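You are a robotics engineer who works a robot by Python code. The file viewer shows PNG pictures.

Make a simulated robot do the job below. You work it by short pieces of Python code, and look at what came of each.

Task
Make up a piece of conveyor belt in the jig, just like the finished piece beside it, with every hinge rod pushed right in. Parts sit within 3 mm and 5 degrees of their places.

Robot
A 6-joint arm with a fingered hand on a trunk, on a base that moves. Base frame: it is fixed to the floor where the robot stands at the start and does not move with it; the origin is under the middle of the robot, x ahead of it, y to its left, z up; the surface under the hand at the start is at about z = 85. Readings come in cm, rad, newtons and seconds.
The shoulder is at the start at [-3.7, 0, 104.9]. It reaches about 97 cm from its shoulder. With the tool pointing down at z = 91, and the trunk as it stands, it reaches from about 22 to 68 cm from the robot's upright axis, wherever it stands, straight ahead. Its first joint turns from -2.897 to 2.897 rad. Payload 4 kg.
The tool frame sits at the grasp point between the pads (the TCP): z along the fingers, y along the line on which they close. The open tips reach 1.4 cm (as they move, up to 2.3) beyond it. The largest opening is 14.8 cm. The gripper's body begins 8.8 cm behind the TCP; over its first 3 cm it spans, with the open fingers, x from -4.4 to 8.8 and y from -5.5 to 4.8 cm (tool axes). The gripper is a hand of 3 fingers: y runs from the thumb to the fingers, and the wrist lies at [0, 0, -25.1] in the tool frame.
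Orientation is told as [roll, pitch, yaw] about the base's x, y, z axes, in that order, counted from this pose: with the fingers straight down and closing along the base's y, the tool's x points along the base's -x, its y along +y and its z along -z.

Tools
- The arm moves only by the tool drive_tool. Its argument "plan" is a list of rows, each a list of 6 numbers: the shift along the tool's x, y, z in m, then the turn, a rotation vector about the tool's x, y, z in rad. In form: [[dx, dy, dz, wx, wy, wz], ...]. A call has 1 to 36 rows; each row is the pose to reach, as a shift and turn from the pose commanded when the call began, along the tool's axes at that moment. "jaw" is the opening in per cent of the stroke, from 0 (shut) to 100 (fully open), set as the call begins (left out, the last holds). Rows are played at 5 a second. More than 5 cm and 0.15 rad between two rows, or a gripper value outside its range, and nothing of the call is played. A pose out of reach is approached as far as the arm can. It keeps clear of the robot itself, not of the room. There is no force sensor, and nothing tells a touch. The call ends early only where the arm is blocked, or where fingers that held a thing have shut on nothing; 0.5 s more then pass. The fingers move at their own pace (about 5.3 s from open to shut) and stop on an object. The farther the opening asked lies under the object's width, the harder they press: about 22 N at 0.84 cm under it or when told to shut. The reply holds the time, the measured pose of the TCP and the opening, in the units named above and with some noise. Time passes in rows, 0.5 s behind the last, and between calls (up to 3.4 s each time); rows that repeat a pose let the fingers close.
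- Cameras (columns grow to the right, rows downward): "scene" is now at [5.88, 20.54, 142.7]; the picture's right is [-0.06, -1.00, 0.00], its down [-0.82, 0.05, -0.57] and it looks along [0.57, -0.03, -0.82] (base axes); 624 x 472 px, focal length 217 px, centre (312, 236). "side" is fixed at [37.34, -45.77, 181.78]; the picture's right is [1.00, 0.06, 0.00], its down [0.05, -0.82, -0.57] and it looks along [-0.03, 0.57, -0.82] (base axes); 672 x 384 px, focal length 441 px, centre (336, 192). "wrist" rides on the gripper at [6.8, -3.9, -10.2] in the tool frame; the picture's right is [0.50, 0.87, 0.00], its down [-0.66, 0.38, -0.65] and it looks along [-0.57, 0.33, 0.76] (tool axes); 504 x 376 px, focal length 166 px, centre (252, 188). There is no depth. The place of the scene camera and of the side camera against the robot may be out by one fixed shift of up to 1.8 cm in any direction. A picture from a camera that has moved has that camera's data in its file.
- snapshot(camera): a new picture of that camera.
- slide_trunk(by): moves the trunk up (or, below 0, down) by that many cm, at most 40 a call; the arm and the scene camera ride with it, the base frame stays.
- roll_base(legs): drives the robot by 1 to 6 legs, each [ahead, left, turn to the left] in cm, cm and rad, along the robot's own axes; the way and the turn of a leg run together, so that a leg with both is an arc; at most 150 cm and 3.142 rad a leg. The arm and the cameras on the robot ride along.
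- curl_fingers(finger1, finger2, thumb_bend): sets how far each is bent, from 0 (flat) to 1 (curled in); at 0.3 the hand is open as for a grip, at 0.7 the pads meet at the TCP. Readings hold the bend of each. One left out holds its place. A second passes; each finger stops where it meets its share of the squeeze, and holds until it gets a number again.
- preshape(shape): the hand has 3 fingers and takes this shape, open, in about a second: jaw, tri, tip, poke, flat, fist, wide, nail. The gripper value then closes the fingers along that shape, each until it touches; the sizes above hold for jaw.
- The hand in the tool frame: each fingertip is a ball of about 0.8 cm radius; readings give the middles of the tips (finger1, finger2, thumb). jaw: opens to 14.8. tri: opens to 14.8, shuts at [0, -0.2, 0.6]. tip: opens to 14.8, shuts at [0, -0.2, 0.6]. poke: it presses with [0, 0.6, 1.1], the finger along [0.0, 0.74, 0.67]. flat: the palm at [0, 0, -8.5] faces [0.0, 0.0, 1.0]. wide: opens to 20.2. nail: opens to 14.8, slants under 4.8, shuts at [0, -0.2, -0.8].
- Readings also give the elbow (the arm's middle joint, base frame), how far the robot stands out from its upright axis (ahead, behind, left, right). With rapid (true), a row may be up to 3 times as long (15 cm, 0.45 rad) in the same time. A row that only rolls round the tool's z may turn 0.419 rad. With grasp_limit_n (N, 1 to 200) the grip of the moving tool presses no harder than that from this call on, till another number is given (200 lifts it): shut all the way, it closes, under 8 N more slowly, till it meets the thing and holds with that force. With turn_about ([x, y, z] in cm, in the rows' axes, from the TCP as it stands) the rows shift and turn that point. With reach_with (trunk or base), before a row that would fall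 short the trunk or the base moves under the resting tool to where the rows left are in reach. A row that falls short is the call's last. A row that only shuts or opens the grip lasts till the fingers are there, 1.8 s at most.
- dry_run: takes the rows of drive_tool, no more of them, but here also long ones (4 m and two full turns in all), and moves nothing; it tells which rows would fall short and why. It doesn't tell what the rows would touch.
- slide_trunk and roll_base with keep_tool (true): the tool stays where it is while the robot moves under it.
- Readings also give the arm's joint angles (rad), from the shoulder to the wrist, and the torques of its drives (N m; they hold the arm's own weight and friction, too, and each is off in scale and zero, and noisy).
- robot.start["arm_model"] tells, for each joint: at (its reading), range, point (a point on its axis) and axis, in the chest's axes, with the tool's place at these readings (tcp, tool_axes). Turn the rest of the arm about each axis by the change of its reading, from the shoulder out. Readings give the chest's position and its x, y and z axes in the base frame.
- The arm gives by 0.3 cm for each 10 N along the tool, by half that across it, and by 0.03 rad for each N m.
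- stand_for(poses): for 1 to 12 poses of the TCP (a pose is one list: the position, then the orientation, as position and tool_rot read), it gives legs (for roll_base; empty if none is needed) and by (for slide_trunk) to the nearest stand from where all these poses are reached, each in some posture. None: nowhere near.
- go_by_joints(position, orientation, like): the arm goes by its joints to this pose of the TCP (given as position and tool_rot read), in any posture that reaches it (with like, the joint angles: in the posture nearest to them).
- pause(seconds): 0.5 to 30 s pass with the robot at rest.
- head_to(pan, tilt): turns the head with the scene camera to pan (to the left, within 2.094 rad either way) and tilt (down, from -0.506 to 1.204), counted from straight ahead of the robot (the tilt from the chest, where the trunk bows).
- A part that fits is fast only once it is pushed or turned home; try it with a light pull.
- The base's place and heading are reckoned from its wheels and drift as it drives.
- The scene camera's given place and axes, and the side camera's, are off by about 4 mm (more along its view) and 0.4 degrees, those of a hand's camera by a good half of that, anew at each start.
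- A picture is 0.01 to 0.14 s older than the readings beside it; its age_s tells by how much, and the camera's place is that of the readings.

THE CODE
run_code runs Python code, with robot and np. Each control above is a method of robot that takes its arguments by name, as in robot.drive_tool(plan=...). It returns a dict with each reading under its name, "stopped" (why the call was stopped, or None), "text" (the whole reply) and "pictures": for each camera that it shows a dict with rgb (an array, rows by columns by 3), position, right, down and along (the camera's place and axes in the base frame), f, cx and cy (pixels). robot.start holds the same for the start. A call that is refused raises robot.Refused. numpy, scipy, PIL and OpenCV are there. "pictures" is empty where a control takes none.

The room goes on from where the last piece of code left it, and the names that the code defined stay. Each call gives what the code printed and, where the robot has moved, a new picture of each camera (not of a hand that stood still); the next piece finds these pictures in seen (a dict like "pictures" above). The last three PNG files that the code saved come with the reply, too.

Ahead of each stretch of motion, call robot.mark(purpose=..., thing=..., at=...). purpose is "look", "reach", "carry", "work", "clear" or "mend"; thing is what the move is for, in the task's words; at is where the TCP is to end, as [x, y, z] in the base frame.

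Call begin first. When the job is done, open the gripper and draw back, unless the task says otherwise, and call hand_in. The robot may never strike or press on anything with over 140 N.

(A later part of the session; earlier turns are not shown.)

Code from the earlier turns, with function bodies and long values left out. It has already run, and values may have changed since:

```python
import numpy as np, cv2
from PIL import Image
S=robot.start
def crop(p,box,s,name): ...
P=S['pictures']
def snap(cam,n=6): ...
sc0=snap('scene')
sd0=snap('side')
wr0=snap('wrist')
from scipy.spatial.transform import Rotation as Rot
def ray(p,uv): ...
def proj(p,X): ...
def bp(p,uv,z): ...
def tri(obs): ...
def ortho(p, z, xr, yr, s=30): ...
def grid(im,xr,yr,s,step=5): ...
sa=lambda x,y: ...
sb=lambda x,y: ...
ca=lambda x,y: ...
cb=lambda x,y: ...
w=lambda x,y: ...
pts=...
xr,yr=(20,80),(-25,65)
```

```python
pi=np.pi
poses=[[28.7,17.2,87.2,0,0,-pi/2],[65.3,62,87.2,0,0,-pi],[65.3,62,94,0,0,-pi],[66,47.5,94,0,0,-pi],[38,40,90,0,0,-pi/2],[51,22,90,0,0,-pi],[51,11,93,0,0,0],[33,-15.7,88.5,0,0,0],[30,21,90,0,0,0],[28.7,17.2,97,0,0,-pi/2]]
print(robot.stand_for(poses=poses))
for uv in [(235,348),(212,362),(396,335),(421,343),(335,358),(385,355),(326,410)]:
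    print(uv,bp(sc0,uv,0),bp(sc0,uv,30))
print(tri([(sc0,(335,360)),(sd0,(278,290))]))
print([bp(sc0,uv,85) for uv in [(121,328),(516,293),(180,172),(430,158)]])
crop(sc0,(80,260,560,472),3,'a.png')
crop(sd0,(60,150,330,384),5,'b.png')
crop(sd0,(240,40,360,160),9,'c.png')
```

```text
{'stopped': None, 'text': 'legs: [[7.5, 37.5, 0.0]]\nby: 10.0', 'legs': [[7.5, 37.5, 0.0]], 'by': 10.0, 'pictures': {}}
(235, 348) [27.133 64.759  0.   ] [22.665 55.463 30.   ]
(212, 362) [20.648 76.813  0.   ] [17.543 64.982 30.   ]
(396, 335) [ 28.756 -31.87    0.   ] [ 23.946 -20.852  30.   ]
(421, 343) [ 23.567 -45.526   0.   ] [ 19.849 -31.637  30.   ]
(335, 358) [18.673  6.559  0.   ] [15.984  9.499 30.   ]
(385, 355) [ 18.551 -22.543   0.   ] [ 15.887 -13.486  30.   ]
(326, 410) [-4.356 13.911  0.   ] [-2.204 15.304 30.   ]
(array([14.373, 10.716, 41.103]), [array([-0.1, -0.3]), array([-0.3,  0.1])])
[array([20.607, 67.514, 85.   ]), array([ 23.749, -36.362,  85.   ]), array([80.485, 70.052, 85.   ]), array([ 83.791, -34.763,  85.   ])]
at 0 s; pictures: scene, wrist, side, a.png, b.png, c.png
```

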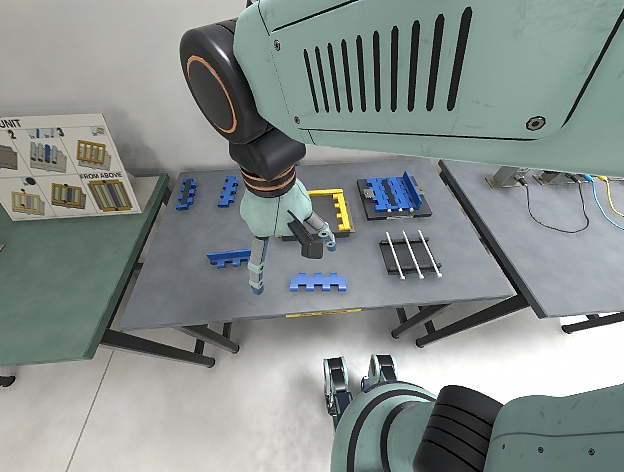

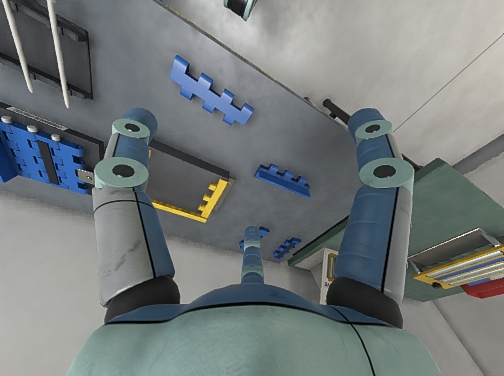

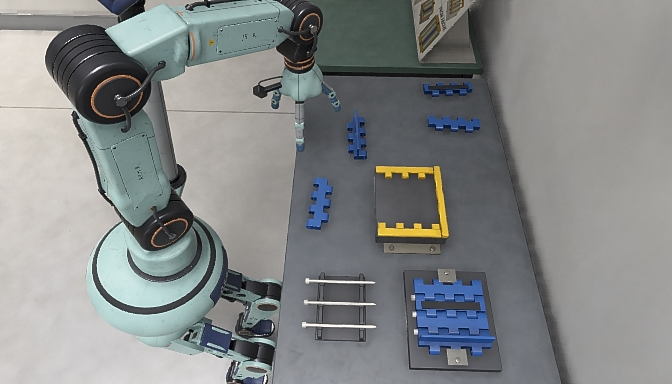

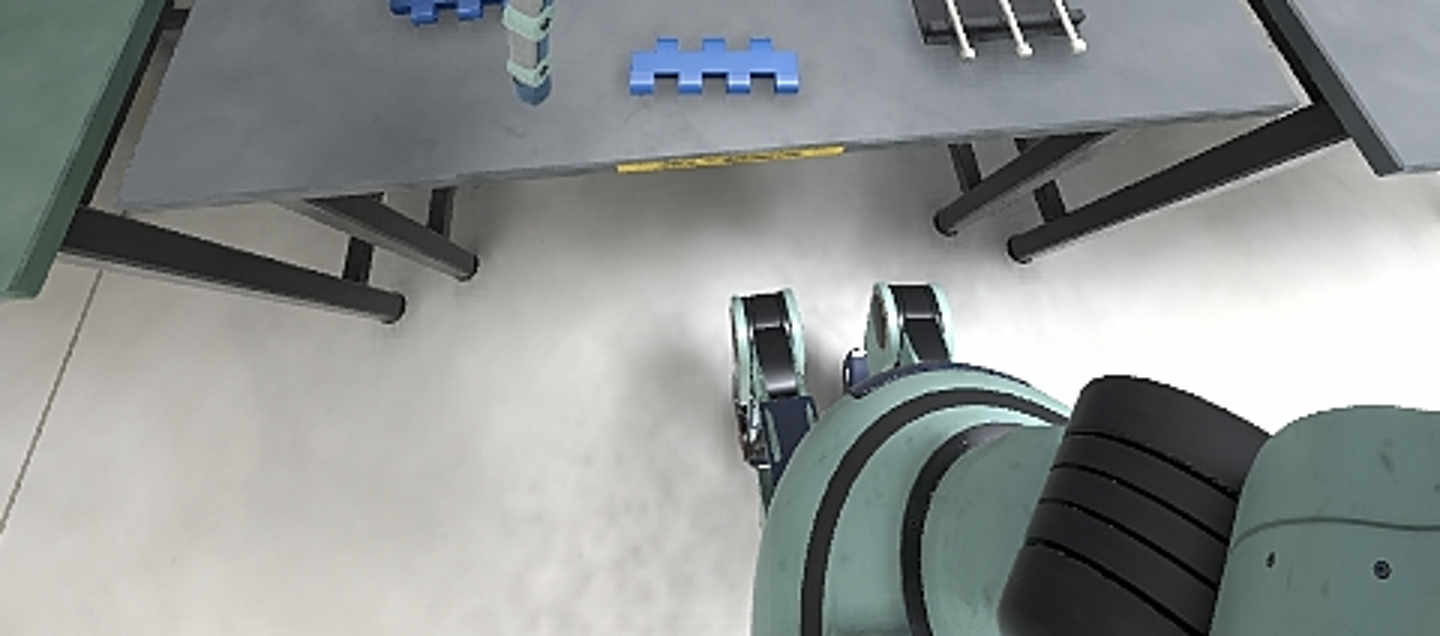

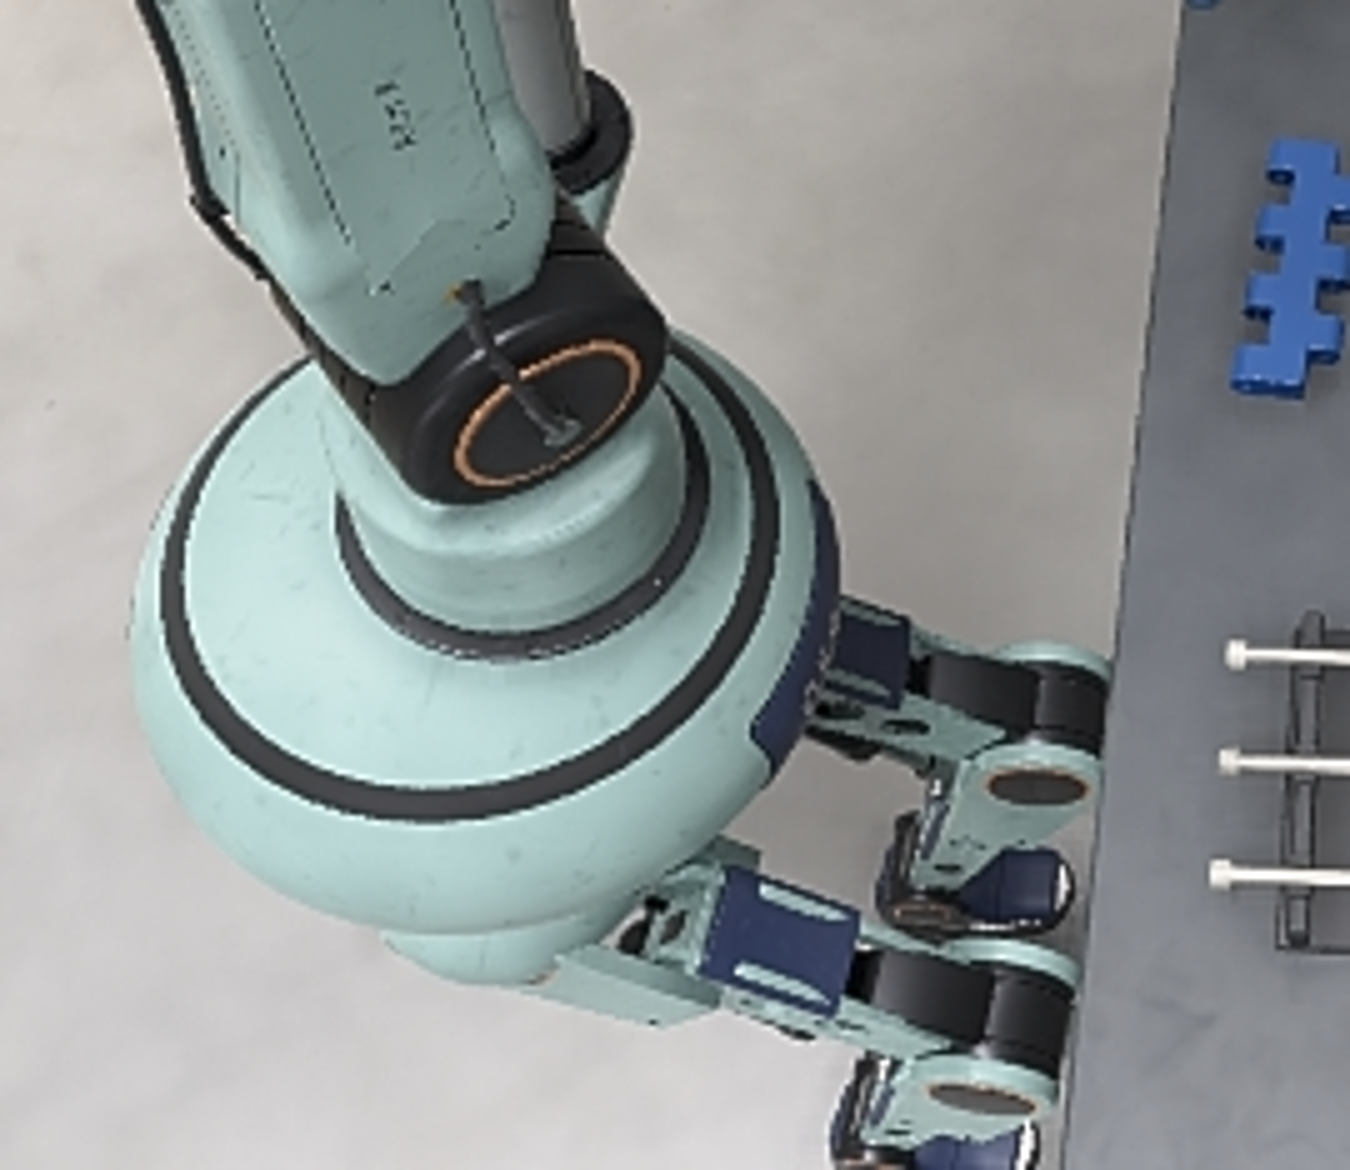

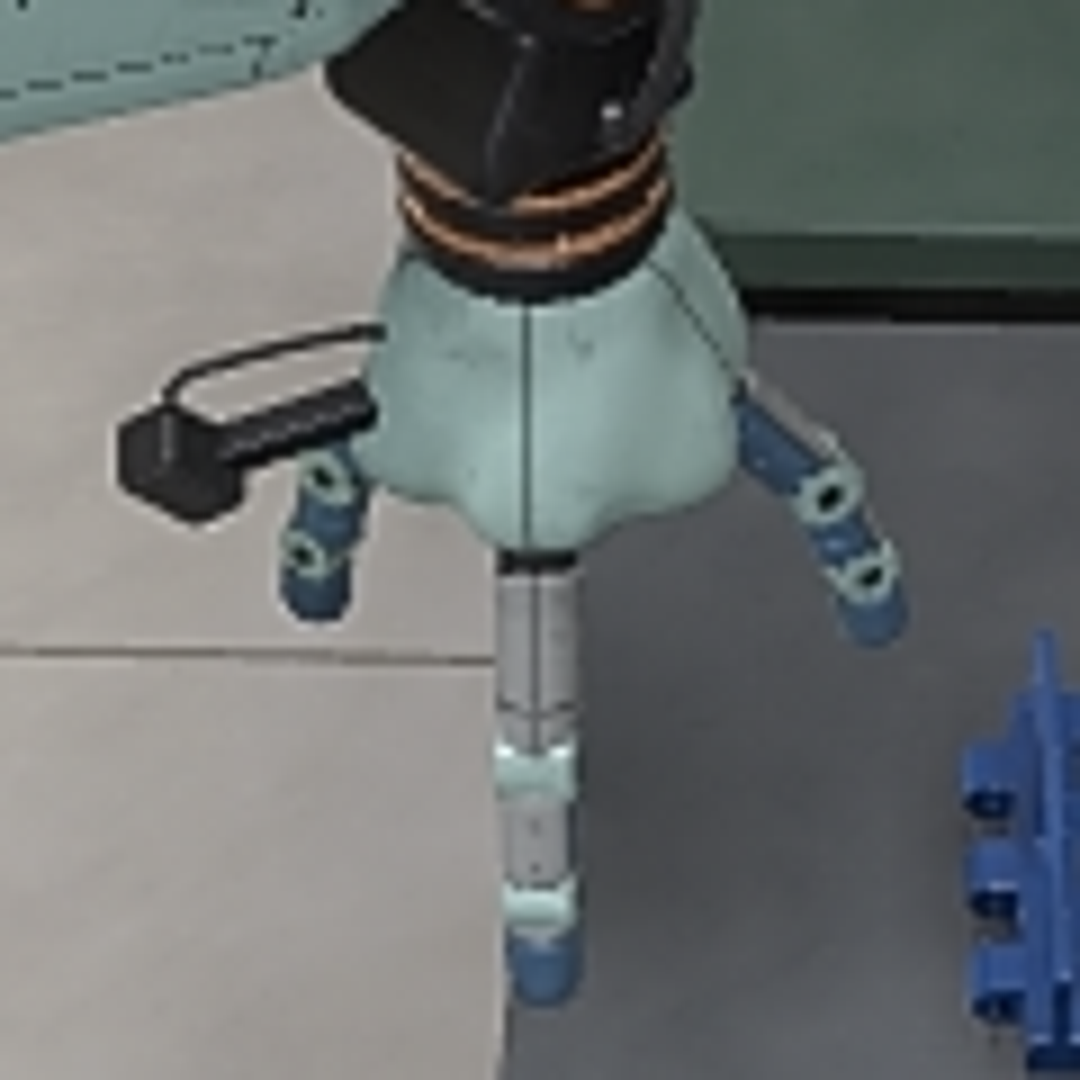

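```python
R0=np.diag([-1.,1,-1])
def Rof(rpy): return Rot.from_euler('xyz',rpy).as_matrix()@R0
def rpyof(R): return Rot.from_matrix(R@R0).as_euler('xyz')
def Rz(a): return Rot.from_euler('z',a).as_matrix()
def Ry(yaw): return Rz(yaw)@R0
cmd=[np.array(S['position']),Rof(S['tool_rot'])]
def row(p,R,c=None):
    c=c or cmd
    return list(c[1].T@(np.array(p)-c[0])/100)+list(Rot.from_matrix(c[1].T@R).as_rotvec())
for off in ([5,38,0],[4,40,0]):
    seq=[([28.7,17.2,100],-pi/2),([28.7,17.2,87.2],-pi/2),([51,22,95],-3.1),([51,22,90],-3.1),([65.3,62,97],-3.05),([65.3,62,87],-3.05),([51,15,95],-3.1),([38,40,90],-pi/2),([51,11,93],0),([33,-15.7,88.5],0),([33,-15.7,95],0),([30,21,90],0)]
    r=robot.dry_run(plan=[row(np.array(p)-off,Ry(y)) for p,y in seq]); print(off,r['text'])
print(r.keys())
```

```text
[5, 38, 0] every row is in reach
fingertips at the last pose, as now bent (base frame): [[17.8, -13.0, 89.5], [32.0, -13.0, 89.5], [24.9, -25.3, 89.5]]
[4, 40, 0] every row is in reach
fingertips at the last pose, as now bent (base frame): [[18.8, -15.0, 89.5], [33.0, -15.0, 89.5], [25.9, -27.3, 89.5]]
dict_keys(['stopped', 'text', 'every row is in reach', 'fingertips at the last pose, as now bent (base frame)', 'pictures'])
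at 0 s; pictures: scene, wrist, side
```

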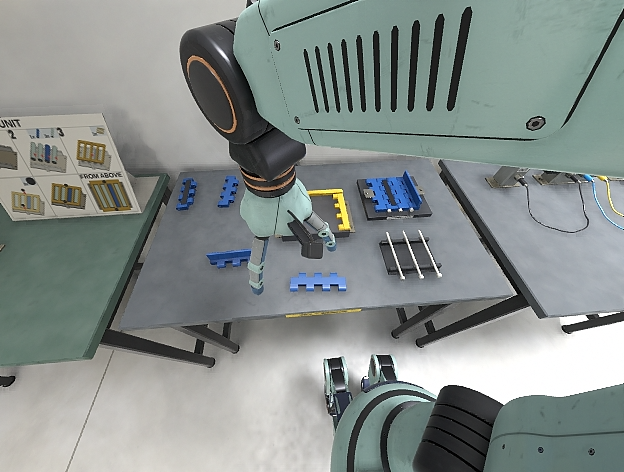

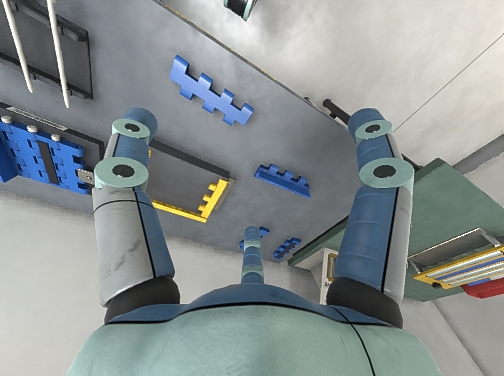

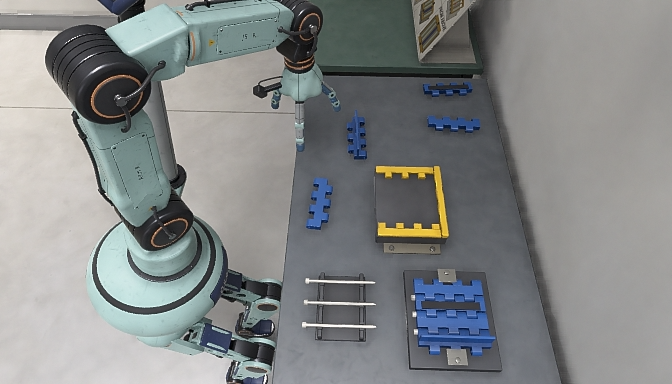

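```python
robot.mark(purpose='reach',thing='plain belt module',at=[28.7,17.2,87.3])
r=robot.roll_base(legs=[[5,38,0]],keep_tool=True)
print(r['text'])
```

```text
time: 7.3
position: [25.17, 23.77, 110.35]
tool_rot: [0.0, 0.0, 0.004]
opening: 14.81
shape: jaw
bend: [0.3, 0.3, 0.3]
fingertips: [[7.08, 4.09, 0.57], [-7.13, 4.06, 0.58], [-0.07, -8.19, 0.63]]
joint angles: [0.501, -0.466, 0.0, 2.171, 0.091, 1.279, -2.091]
joint torques: [0.16, -3.23, 0.19, -6.58, -0.06, -0.07, 0.04]
elbow: [-4.41, 40.19, 141.77]
trunk travel left (down, up): [-20.1, 11.6]
robot x, y, heading: [4.57, 33.98, 0.005]
stands out: [29.0, 30.9, 33.9, 26.0]
chest position: [-2.13, 33.87, 105.36]
chest axes: [[0.984, 0.0042, -0.1783], [-0.0043, 1.0, -0.0002], [0.1783, 0.001, 0.984]]
head pan, tilt: [-0.056, 0.963]
cut short: leg 1
at 7 s; pictures: scene, wrist, side
```

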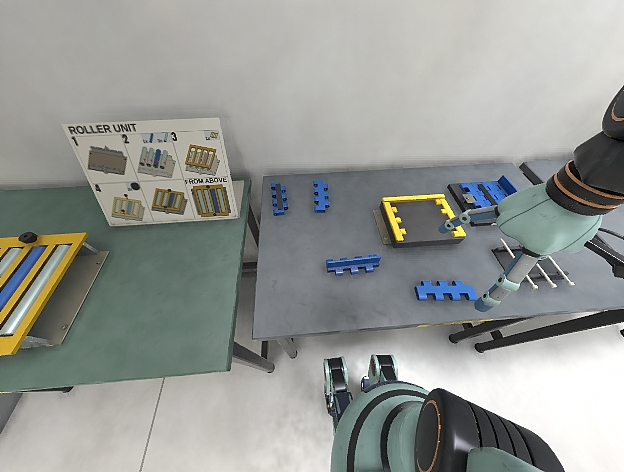

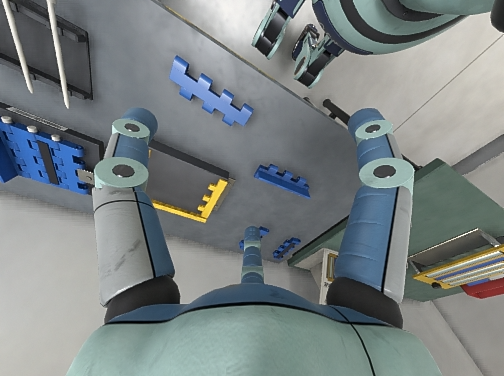

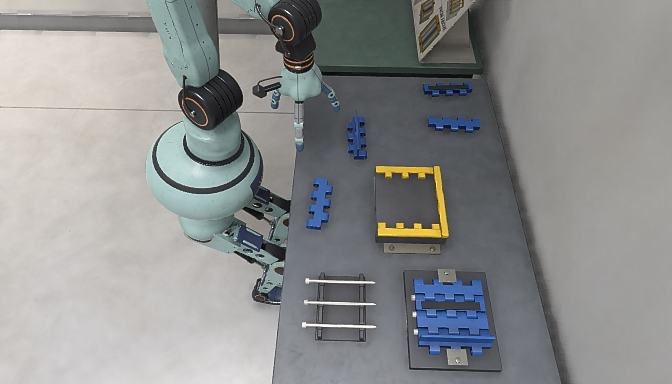

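```python
print(r['stopped'])
cmd=[np.array(r['position']),Rof(r['tool_rot'])]
r1=r
seq=[([28.7,17.2,100],-pi/2),([28.7,17.2,87.2],-pi/2),([51,22,95],-3.1),([51,22,90],-3.1),([65.8,62.5,97],-3.05),([65.8,62.5,87],-3.05),([51,15,95],-3.1),([38,40,90],-pi/2),([51,11,93],0),([33,-15.7,88.5],0),([33,-15.7,95],0),([30,21,90],0)]
print(robot.dry_run(plan=[row(np.array(p),Ry(y)) for p,y in seq])['text'])
sc1=snap('scene');sd1=snap('side');wr1=snap('wrist')
for p in (sc1,sd1,wr1): print(p['position'],p['along'],p['right'])
```

```text
None
would fall short: row 5 (row 5: the arm is stretched; short by 0.8 cm and 0.0 rad; another posture of the arm reaches the last pose; with reach_with the robot looks for a place from which the rows are in reach)
fingertips at the last pose, as now bent (base frame): [[23.1, 25.1, 89.3], [37.3, 25.1, 89.3], [30.2, 12.8, 89.3]]
[ 10.24  54.5  142.7 ] [ 0.57  -0.03  -0.821] [-0.052 -0.999  0.   ]
[ 37.34 -45.77 181.78] [-0.033  0.571 -0.821] [0.998 0.058 0.   ]
[ 18.52  19.8  120.48] [ 0.566  0.329 -0.756] [-0.502  0.865  0.001]
at 7 s; pictures: scene, wrist, side
```

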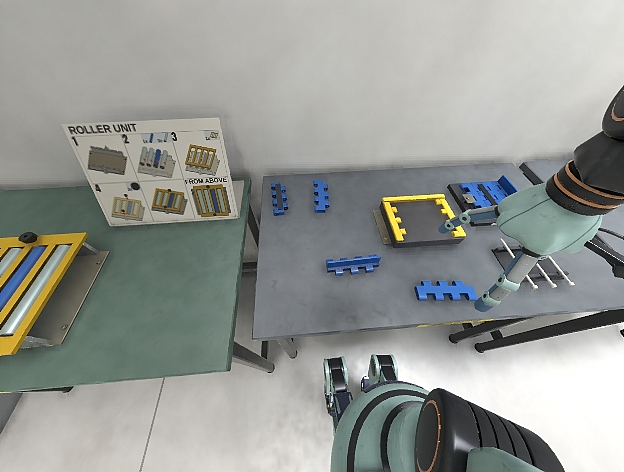

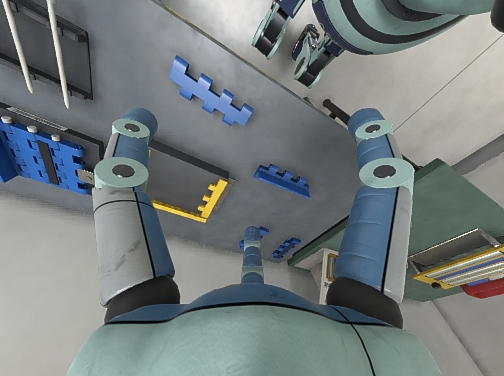

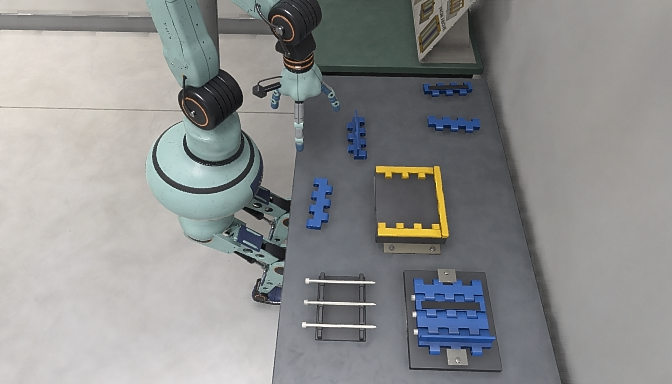

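```python
from scipy.spatial.transform import Slerp
from scipy.ndimage import gaussian_filter1d, map_coordinates
LOG=[]
def path(wps,v=3.0,w=0.125,blend=0.0,nmin=2):
    # wps: [(p,R),...]; one flowing path with eased ends, corners rounded by blend (in rows)
    ps=[cmd[0]]+[np.array(p,float) for p,_ in wps]; Rs=[cmd[1]]+[R for _,R in wps]
    d=[max(np.linalg.norm(ps[i+1]-ps[i])/v,Rot.from_matrix(Rs[i].T@Rs[i+1]).magnitude()/w,1e-3) for i in range(len(wps))]
    s=np.r_[0,np.cumsum(d)]; T=s[-1]
    n=max(nmin,int(np.ceil(T+min(2,T))))
    sp=np.minimum(1,np.minimum(np.arange(1,n+1),np.arange(n,0,-1))/3.); u=np.cumsum(sp); u=u/u[-1]*T; u[-1]=T
    sl=Slerp(s,Rot.from_matrix(Rs)); ps=np.array(ps); out=[]
    for t in u:
        b=min(blend,t,T-t); tt=np.clip(t+np.linspace(-b,b,9),0,T)
        p=np.array([np.interp(tt,s,ps[:,k]).mean() for k in range(3)])
        out.append((p,sl(tt).mean().as_matrix()))
    return out
def camR(p): 
    M=np.stack([p['right'],p['down'],p['along']],1); U,_,V=np.linalg.svd(M); return U@V
def play(poses,hold=0,**kw):
    global cmd
    poses=list(poses)+[poses[-1]]*hold
    r=robot.drive_tool(plan=[[float(a) for a in row(p,R)] for p,R in poses],**kw)
    cmd=[np.array(poses[-1][0]),poses[-1][1]]
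    LOG.append((cmd,r))
    print('t',r['time'],'cmd',cmd[0],rpyof(cmd[1]),'| pos',r['position'],r['tool_rot'],'open',r['opening'],'bend',r['bend'],'tips',r['fingertips'],'stopped',r['stopped'])
    known=('time','position','tool_rot','opening','shape','bend','fingertips','joint','elbow','trunk','robot x','stands','chest','head')
    for l in r['text'].split('\n'):
        if not l.startswith(known): print('  !!',l)
    return r
def go(wps,v=3.0,w=0.125,blend=0.0,nmin=2,hold=0,**kw): return play(path(wps,v,w,blend,nmin),hold,**kw)
rad=np.radians
r=go([([28.9,17.2,94.5],Ry(rad(-93)))],jaw=28,hold=2)
print(r['text'])
p=r['pictures']['wrist'];print(cmd[1].T@(p['position']-cmd[0]),cmd[1].T@camR(p))
```

```text
t 11.0 cmd [28.9 17.2 94.5] [ 0.     0.    -1.623] | pos [29.02, 17.1, 94.35] [0.001, 0.001, -1.63] open 4.23 bend [0.59, 0.59, 0.58] tips [[2.52, 1.44, 0.7], [-2.43, 1.45, 0.61], [-0.01, -2.94, 0.52]] stopped None
time: 11.0
position: [29.02, 17.1, 94.35]
tool_rot: [0.001, 0.001, -1.63]
opening: 4.23
shape: jaw
bend: [0.59, 0.59, 0.58]
fingertips: [[2.52, 1.44, 0.7], [-2.43, 1.45, 0.61], [-0.01, -2.94, 0.52]]
joint angles: [0.59, -0.084, 0.0, 2.318, 0.145, 0.764, -0.625]
joint torques: [1.2, -9.3, 0.34, -5.28, 0.05, -0.04, -0.05]
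elbow: [7.93, 33.57, 141.66]
joints allow a turn about the tool's z of: [3.665, -2.269]
trunk travel left (down, up): [-20.1, 11.6]
robot x, y, heading: [4.57, 33.97, 0.005]
stands out: [30.5, 30.9, 33.8, 26.0]
chest position: [-2.09, 33.84, 105.37]
chest axes: [[0.9839, 0.0042, -0.1786], [-0.0043, 1.0, 0.0], [0.1786, 0.0007, 0.9839]]
head pan, tilt: [-0.056, 0.963]
Traceback (most recent call last):
  File "code8", line 35, in <module>
    p=r['pictures']['wrist'];print(cmd[1].T@(p['position']-cmd[0]),cmd[1].T@camR(p))
      ~~~~~~~~~~~~~^^^^^^^^^
KeyError: 'wrist'
at 11 s; pictures: scene, wrist, side
```

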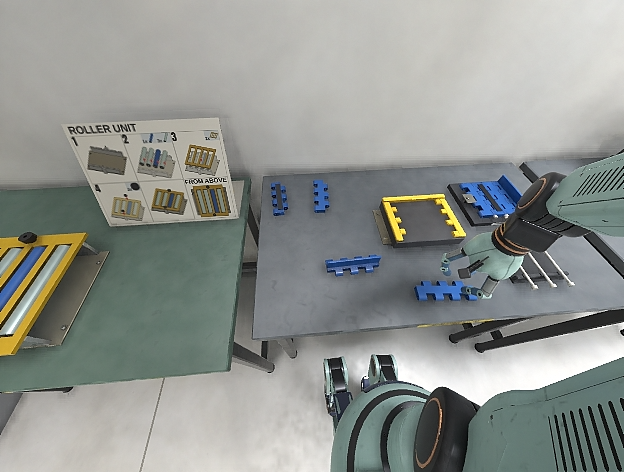

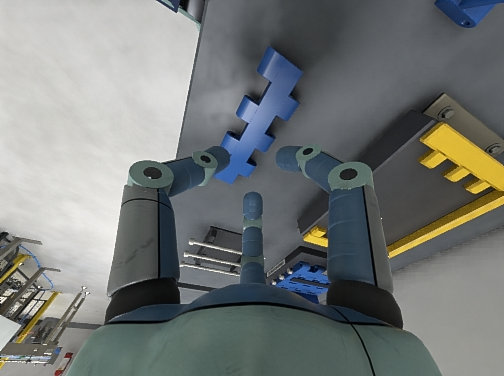

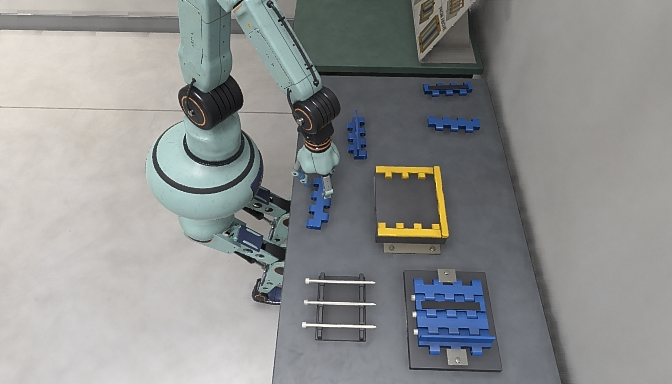

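```python
sc2=snap('scene');sd2=snap('side');wr2=snap('wrist')
p=wr2;print(cmd[1].T@(p['position']-cmd[0]),cmd[1].T@camR(p), seen['wrist']['position'],p['position'])
print(R0.T@camR(wr0))
crop(wr2,(110,20,400,300),4,'a.png')
crop(sc2,(420,210,540,320),10,'b.png')
crop(sd2,(280,130,370,240),10,'c.png')
```

```text
[  6.872  -3.775 -10.16 ] [[ 0.495 -0.658 -0.568]
 [ 0.869  0.375  0.322]
 [ 0.001 -0.653  0.757]] [ 25.49  24.26 104.66] [ 25.49  24.26 104.66]
[[ 0.5   -0.656 -0.566]
 [ 0.866  0.378  0.327]
 [-0.001 -0.654  0.757]]
at 11 s; pictures: a.png, b.png, c.png
```

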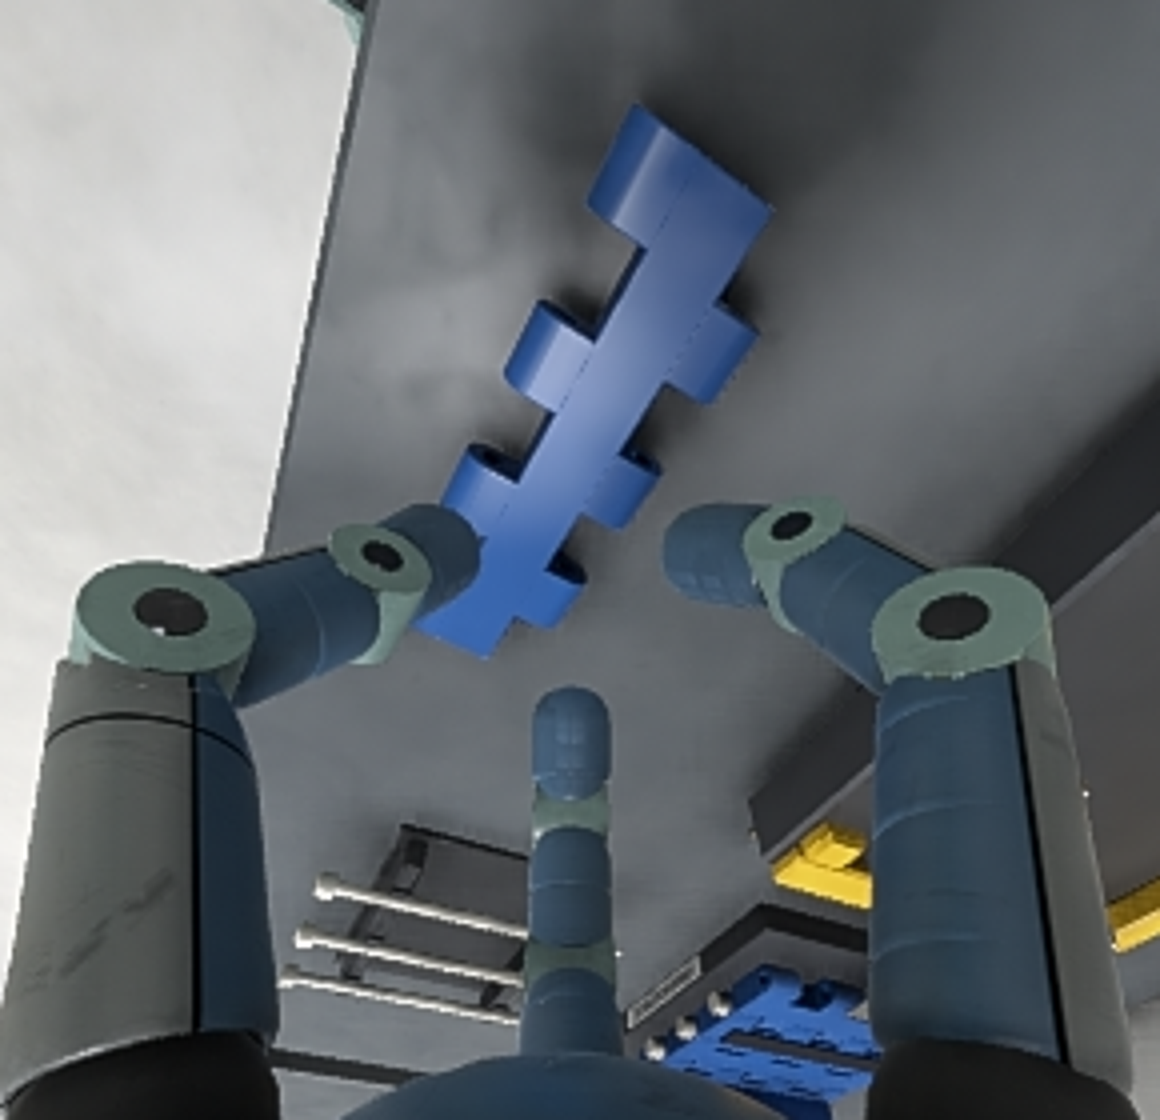

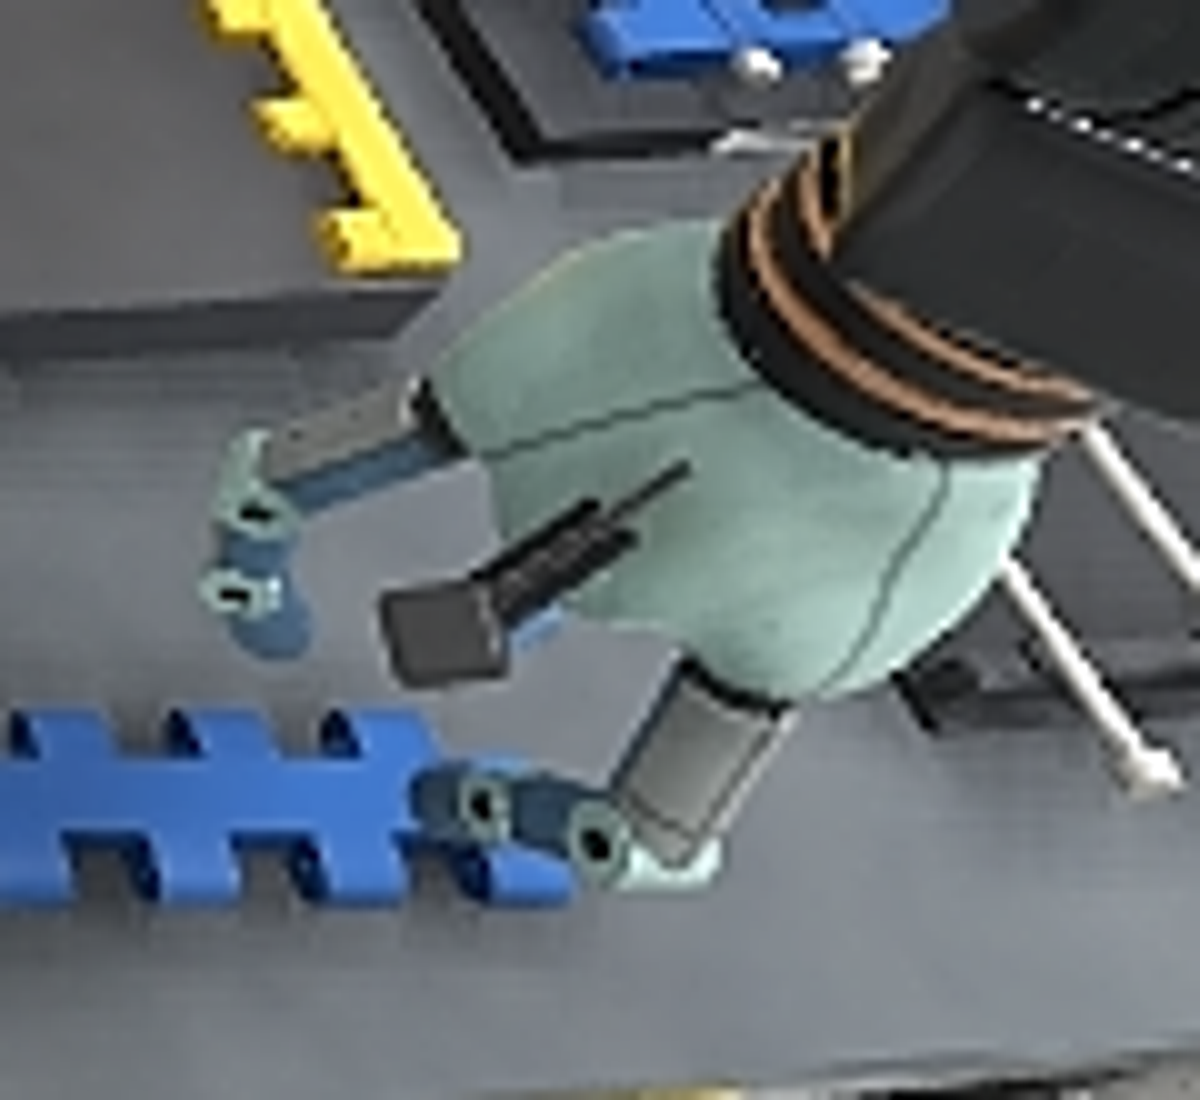

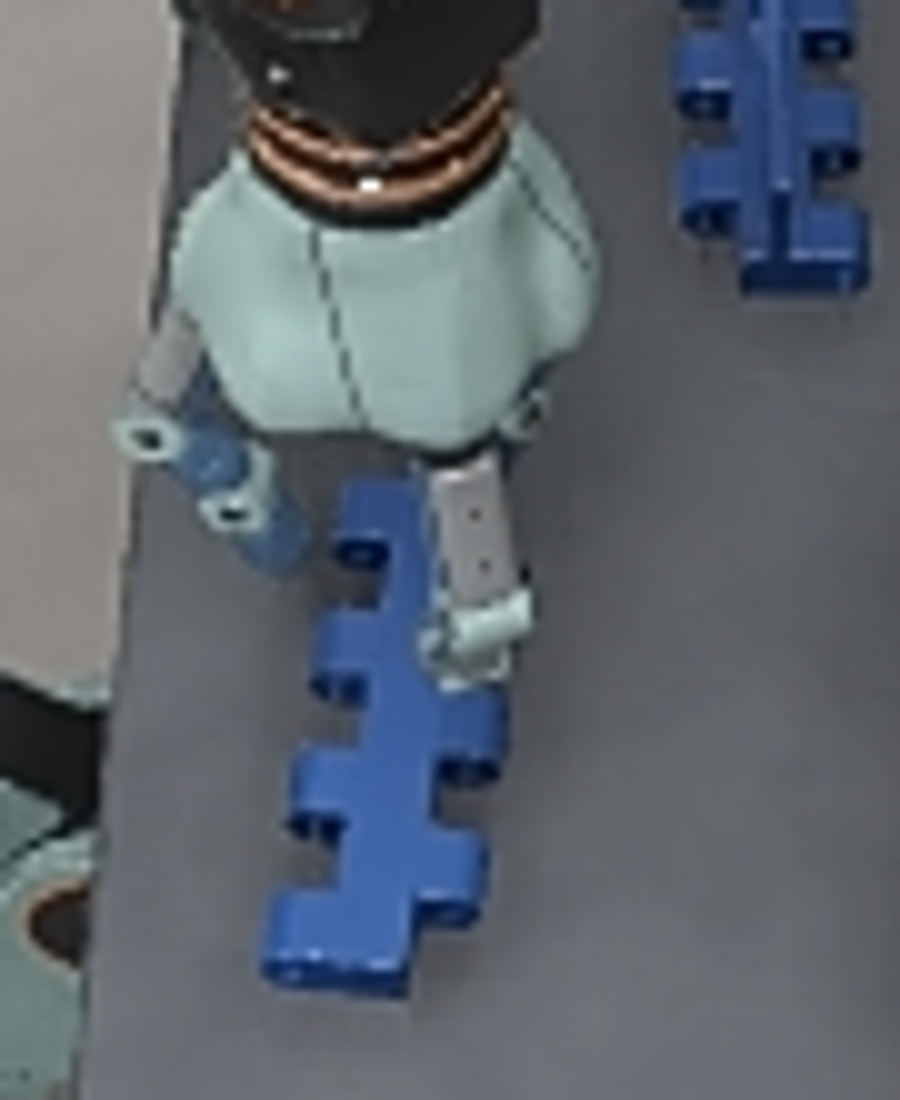

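```python
crop(wr2,(380,80,504,270),7,'a.png')
crop(sc2,(365,165,525,260),9,'b.png')
crop(sd2,(365,155,460,260),12,'c.png')
```

```text
at 11 s; pictures: a.png, b.png, c.png
```

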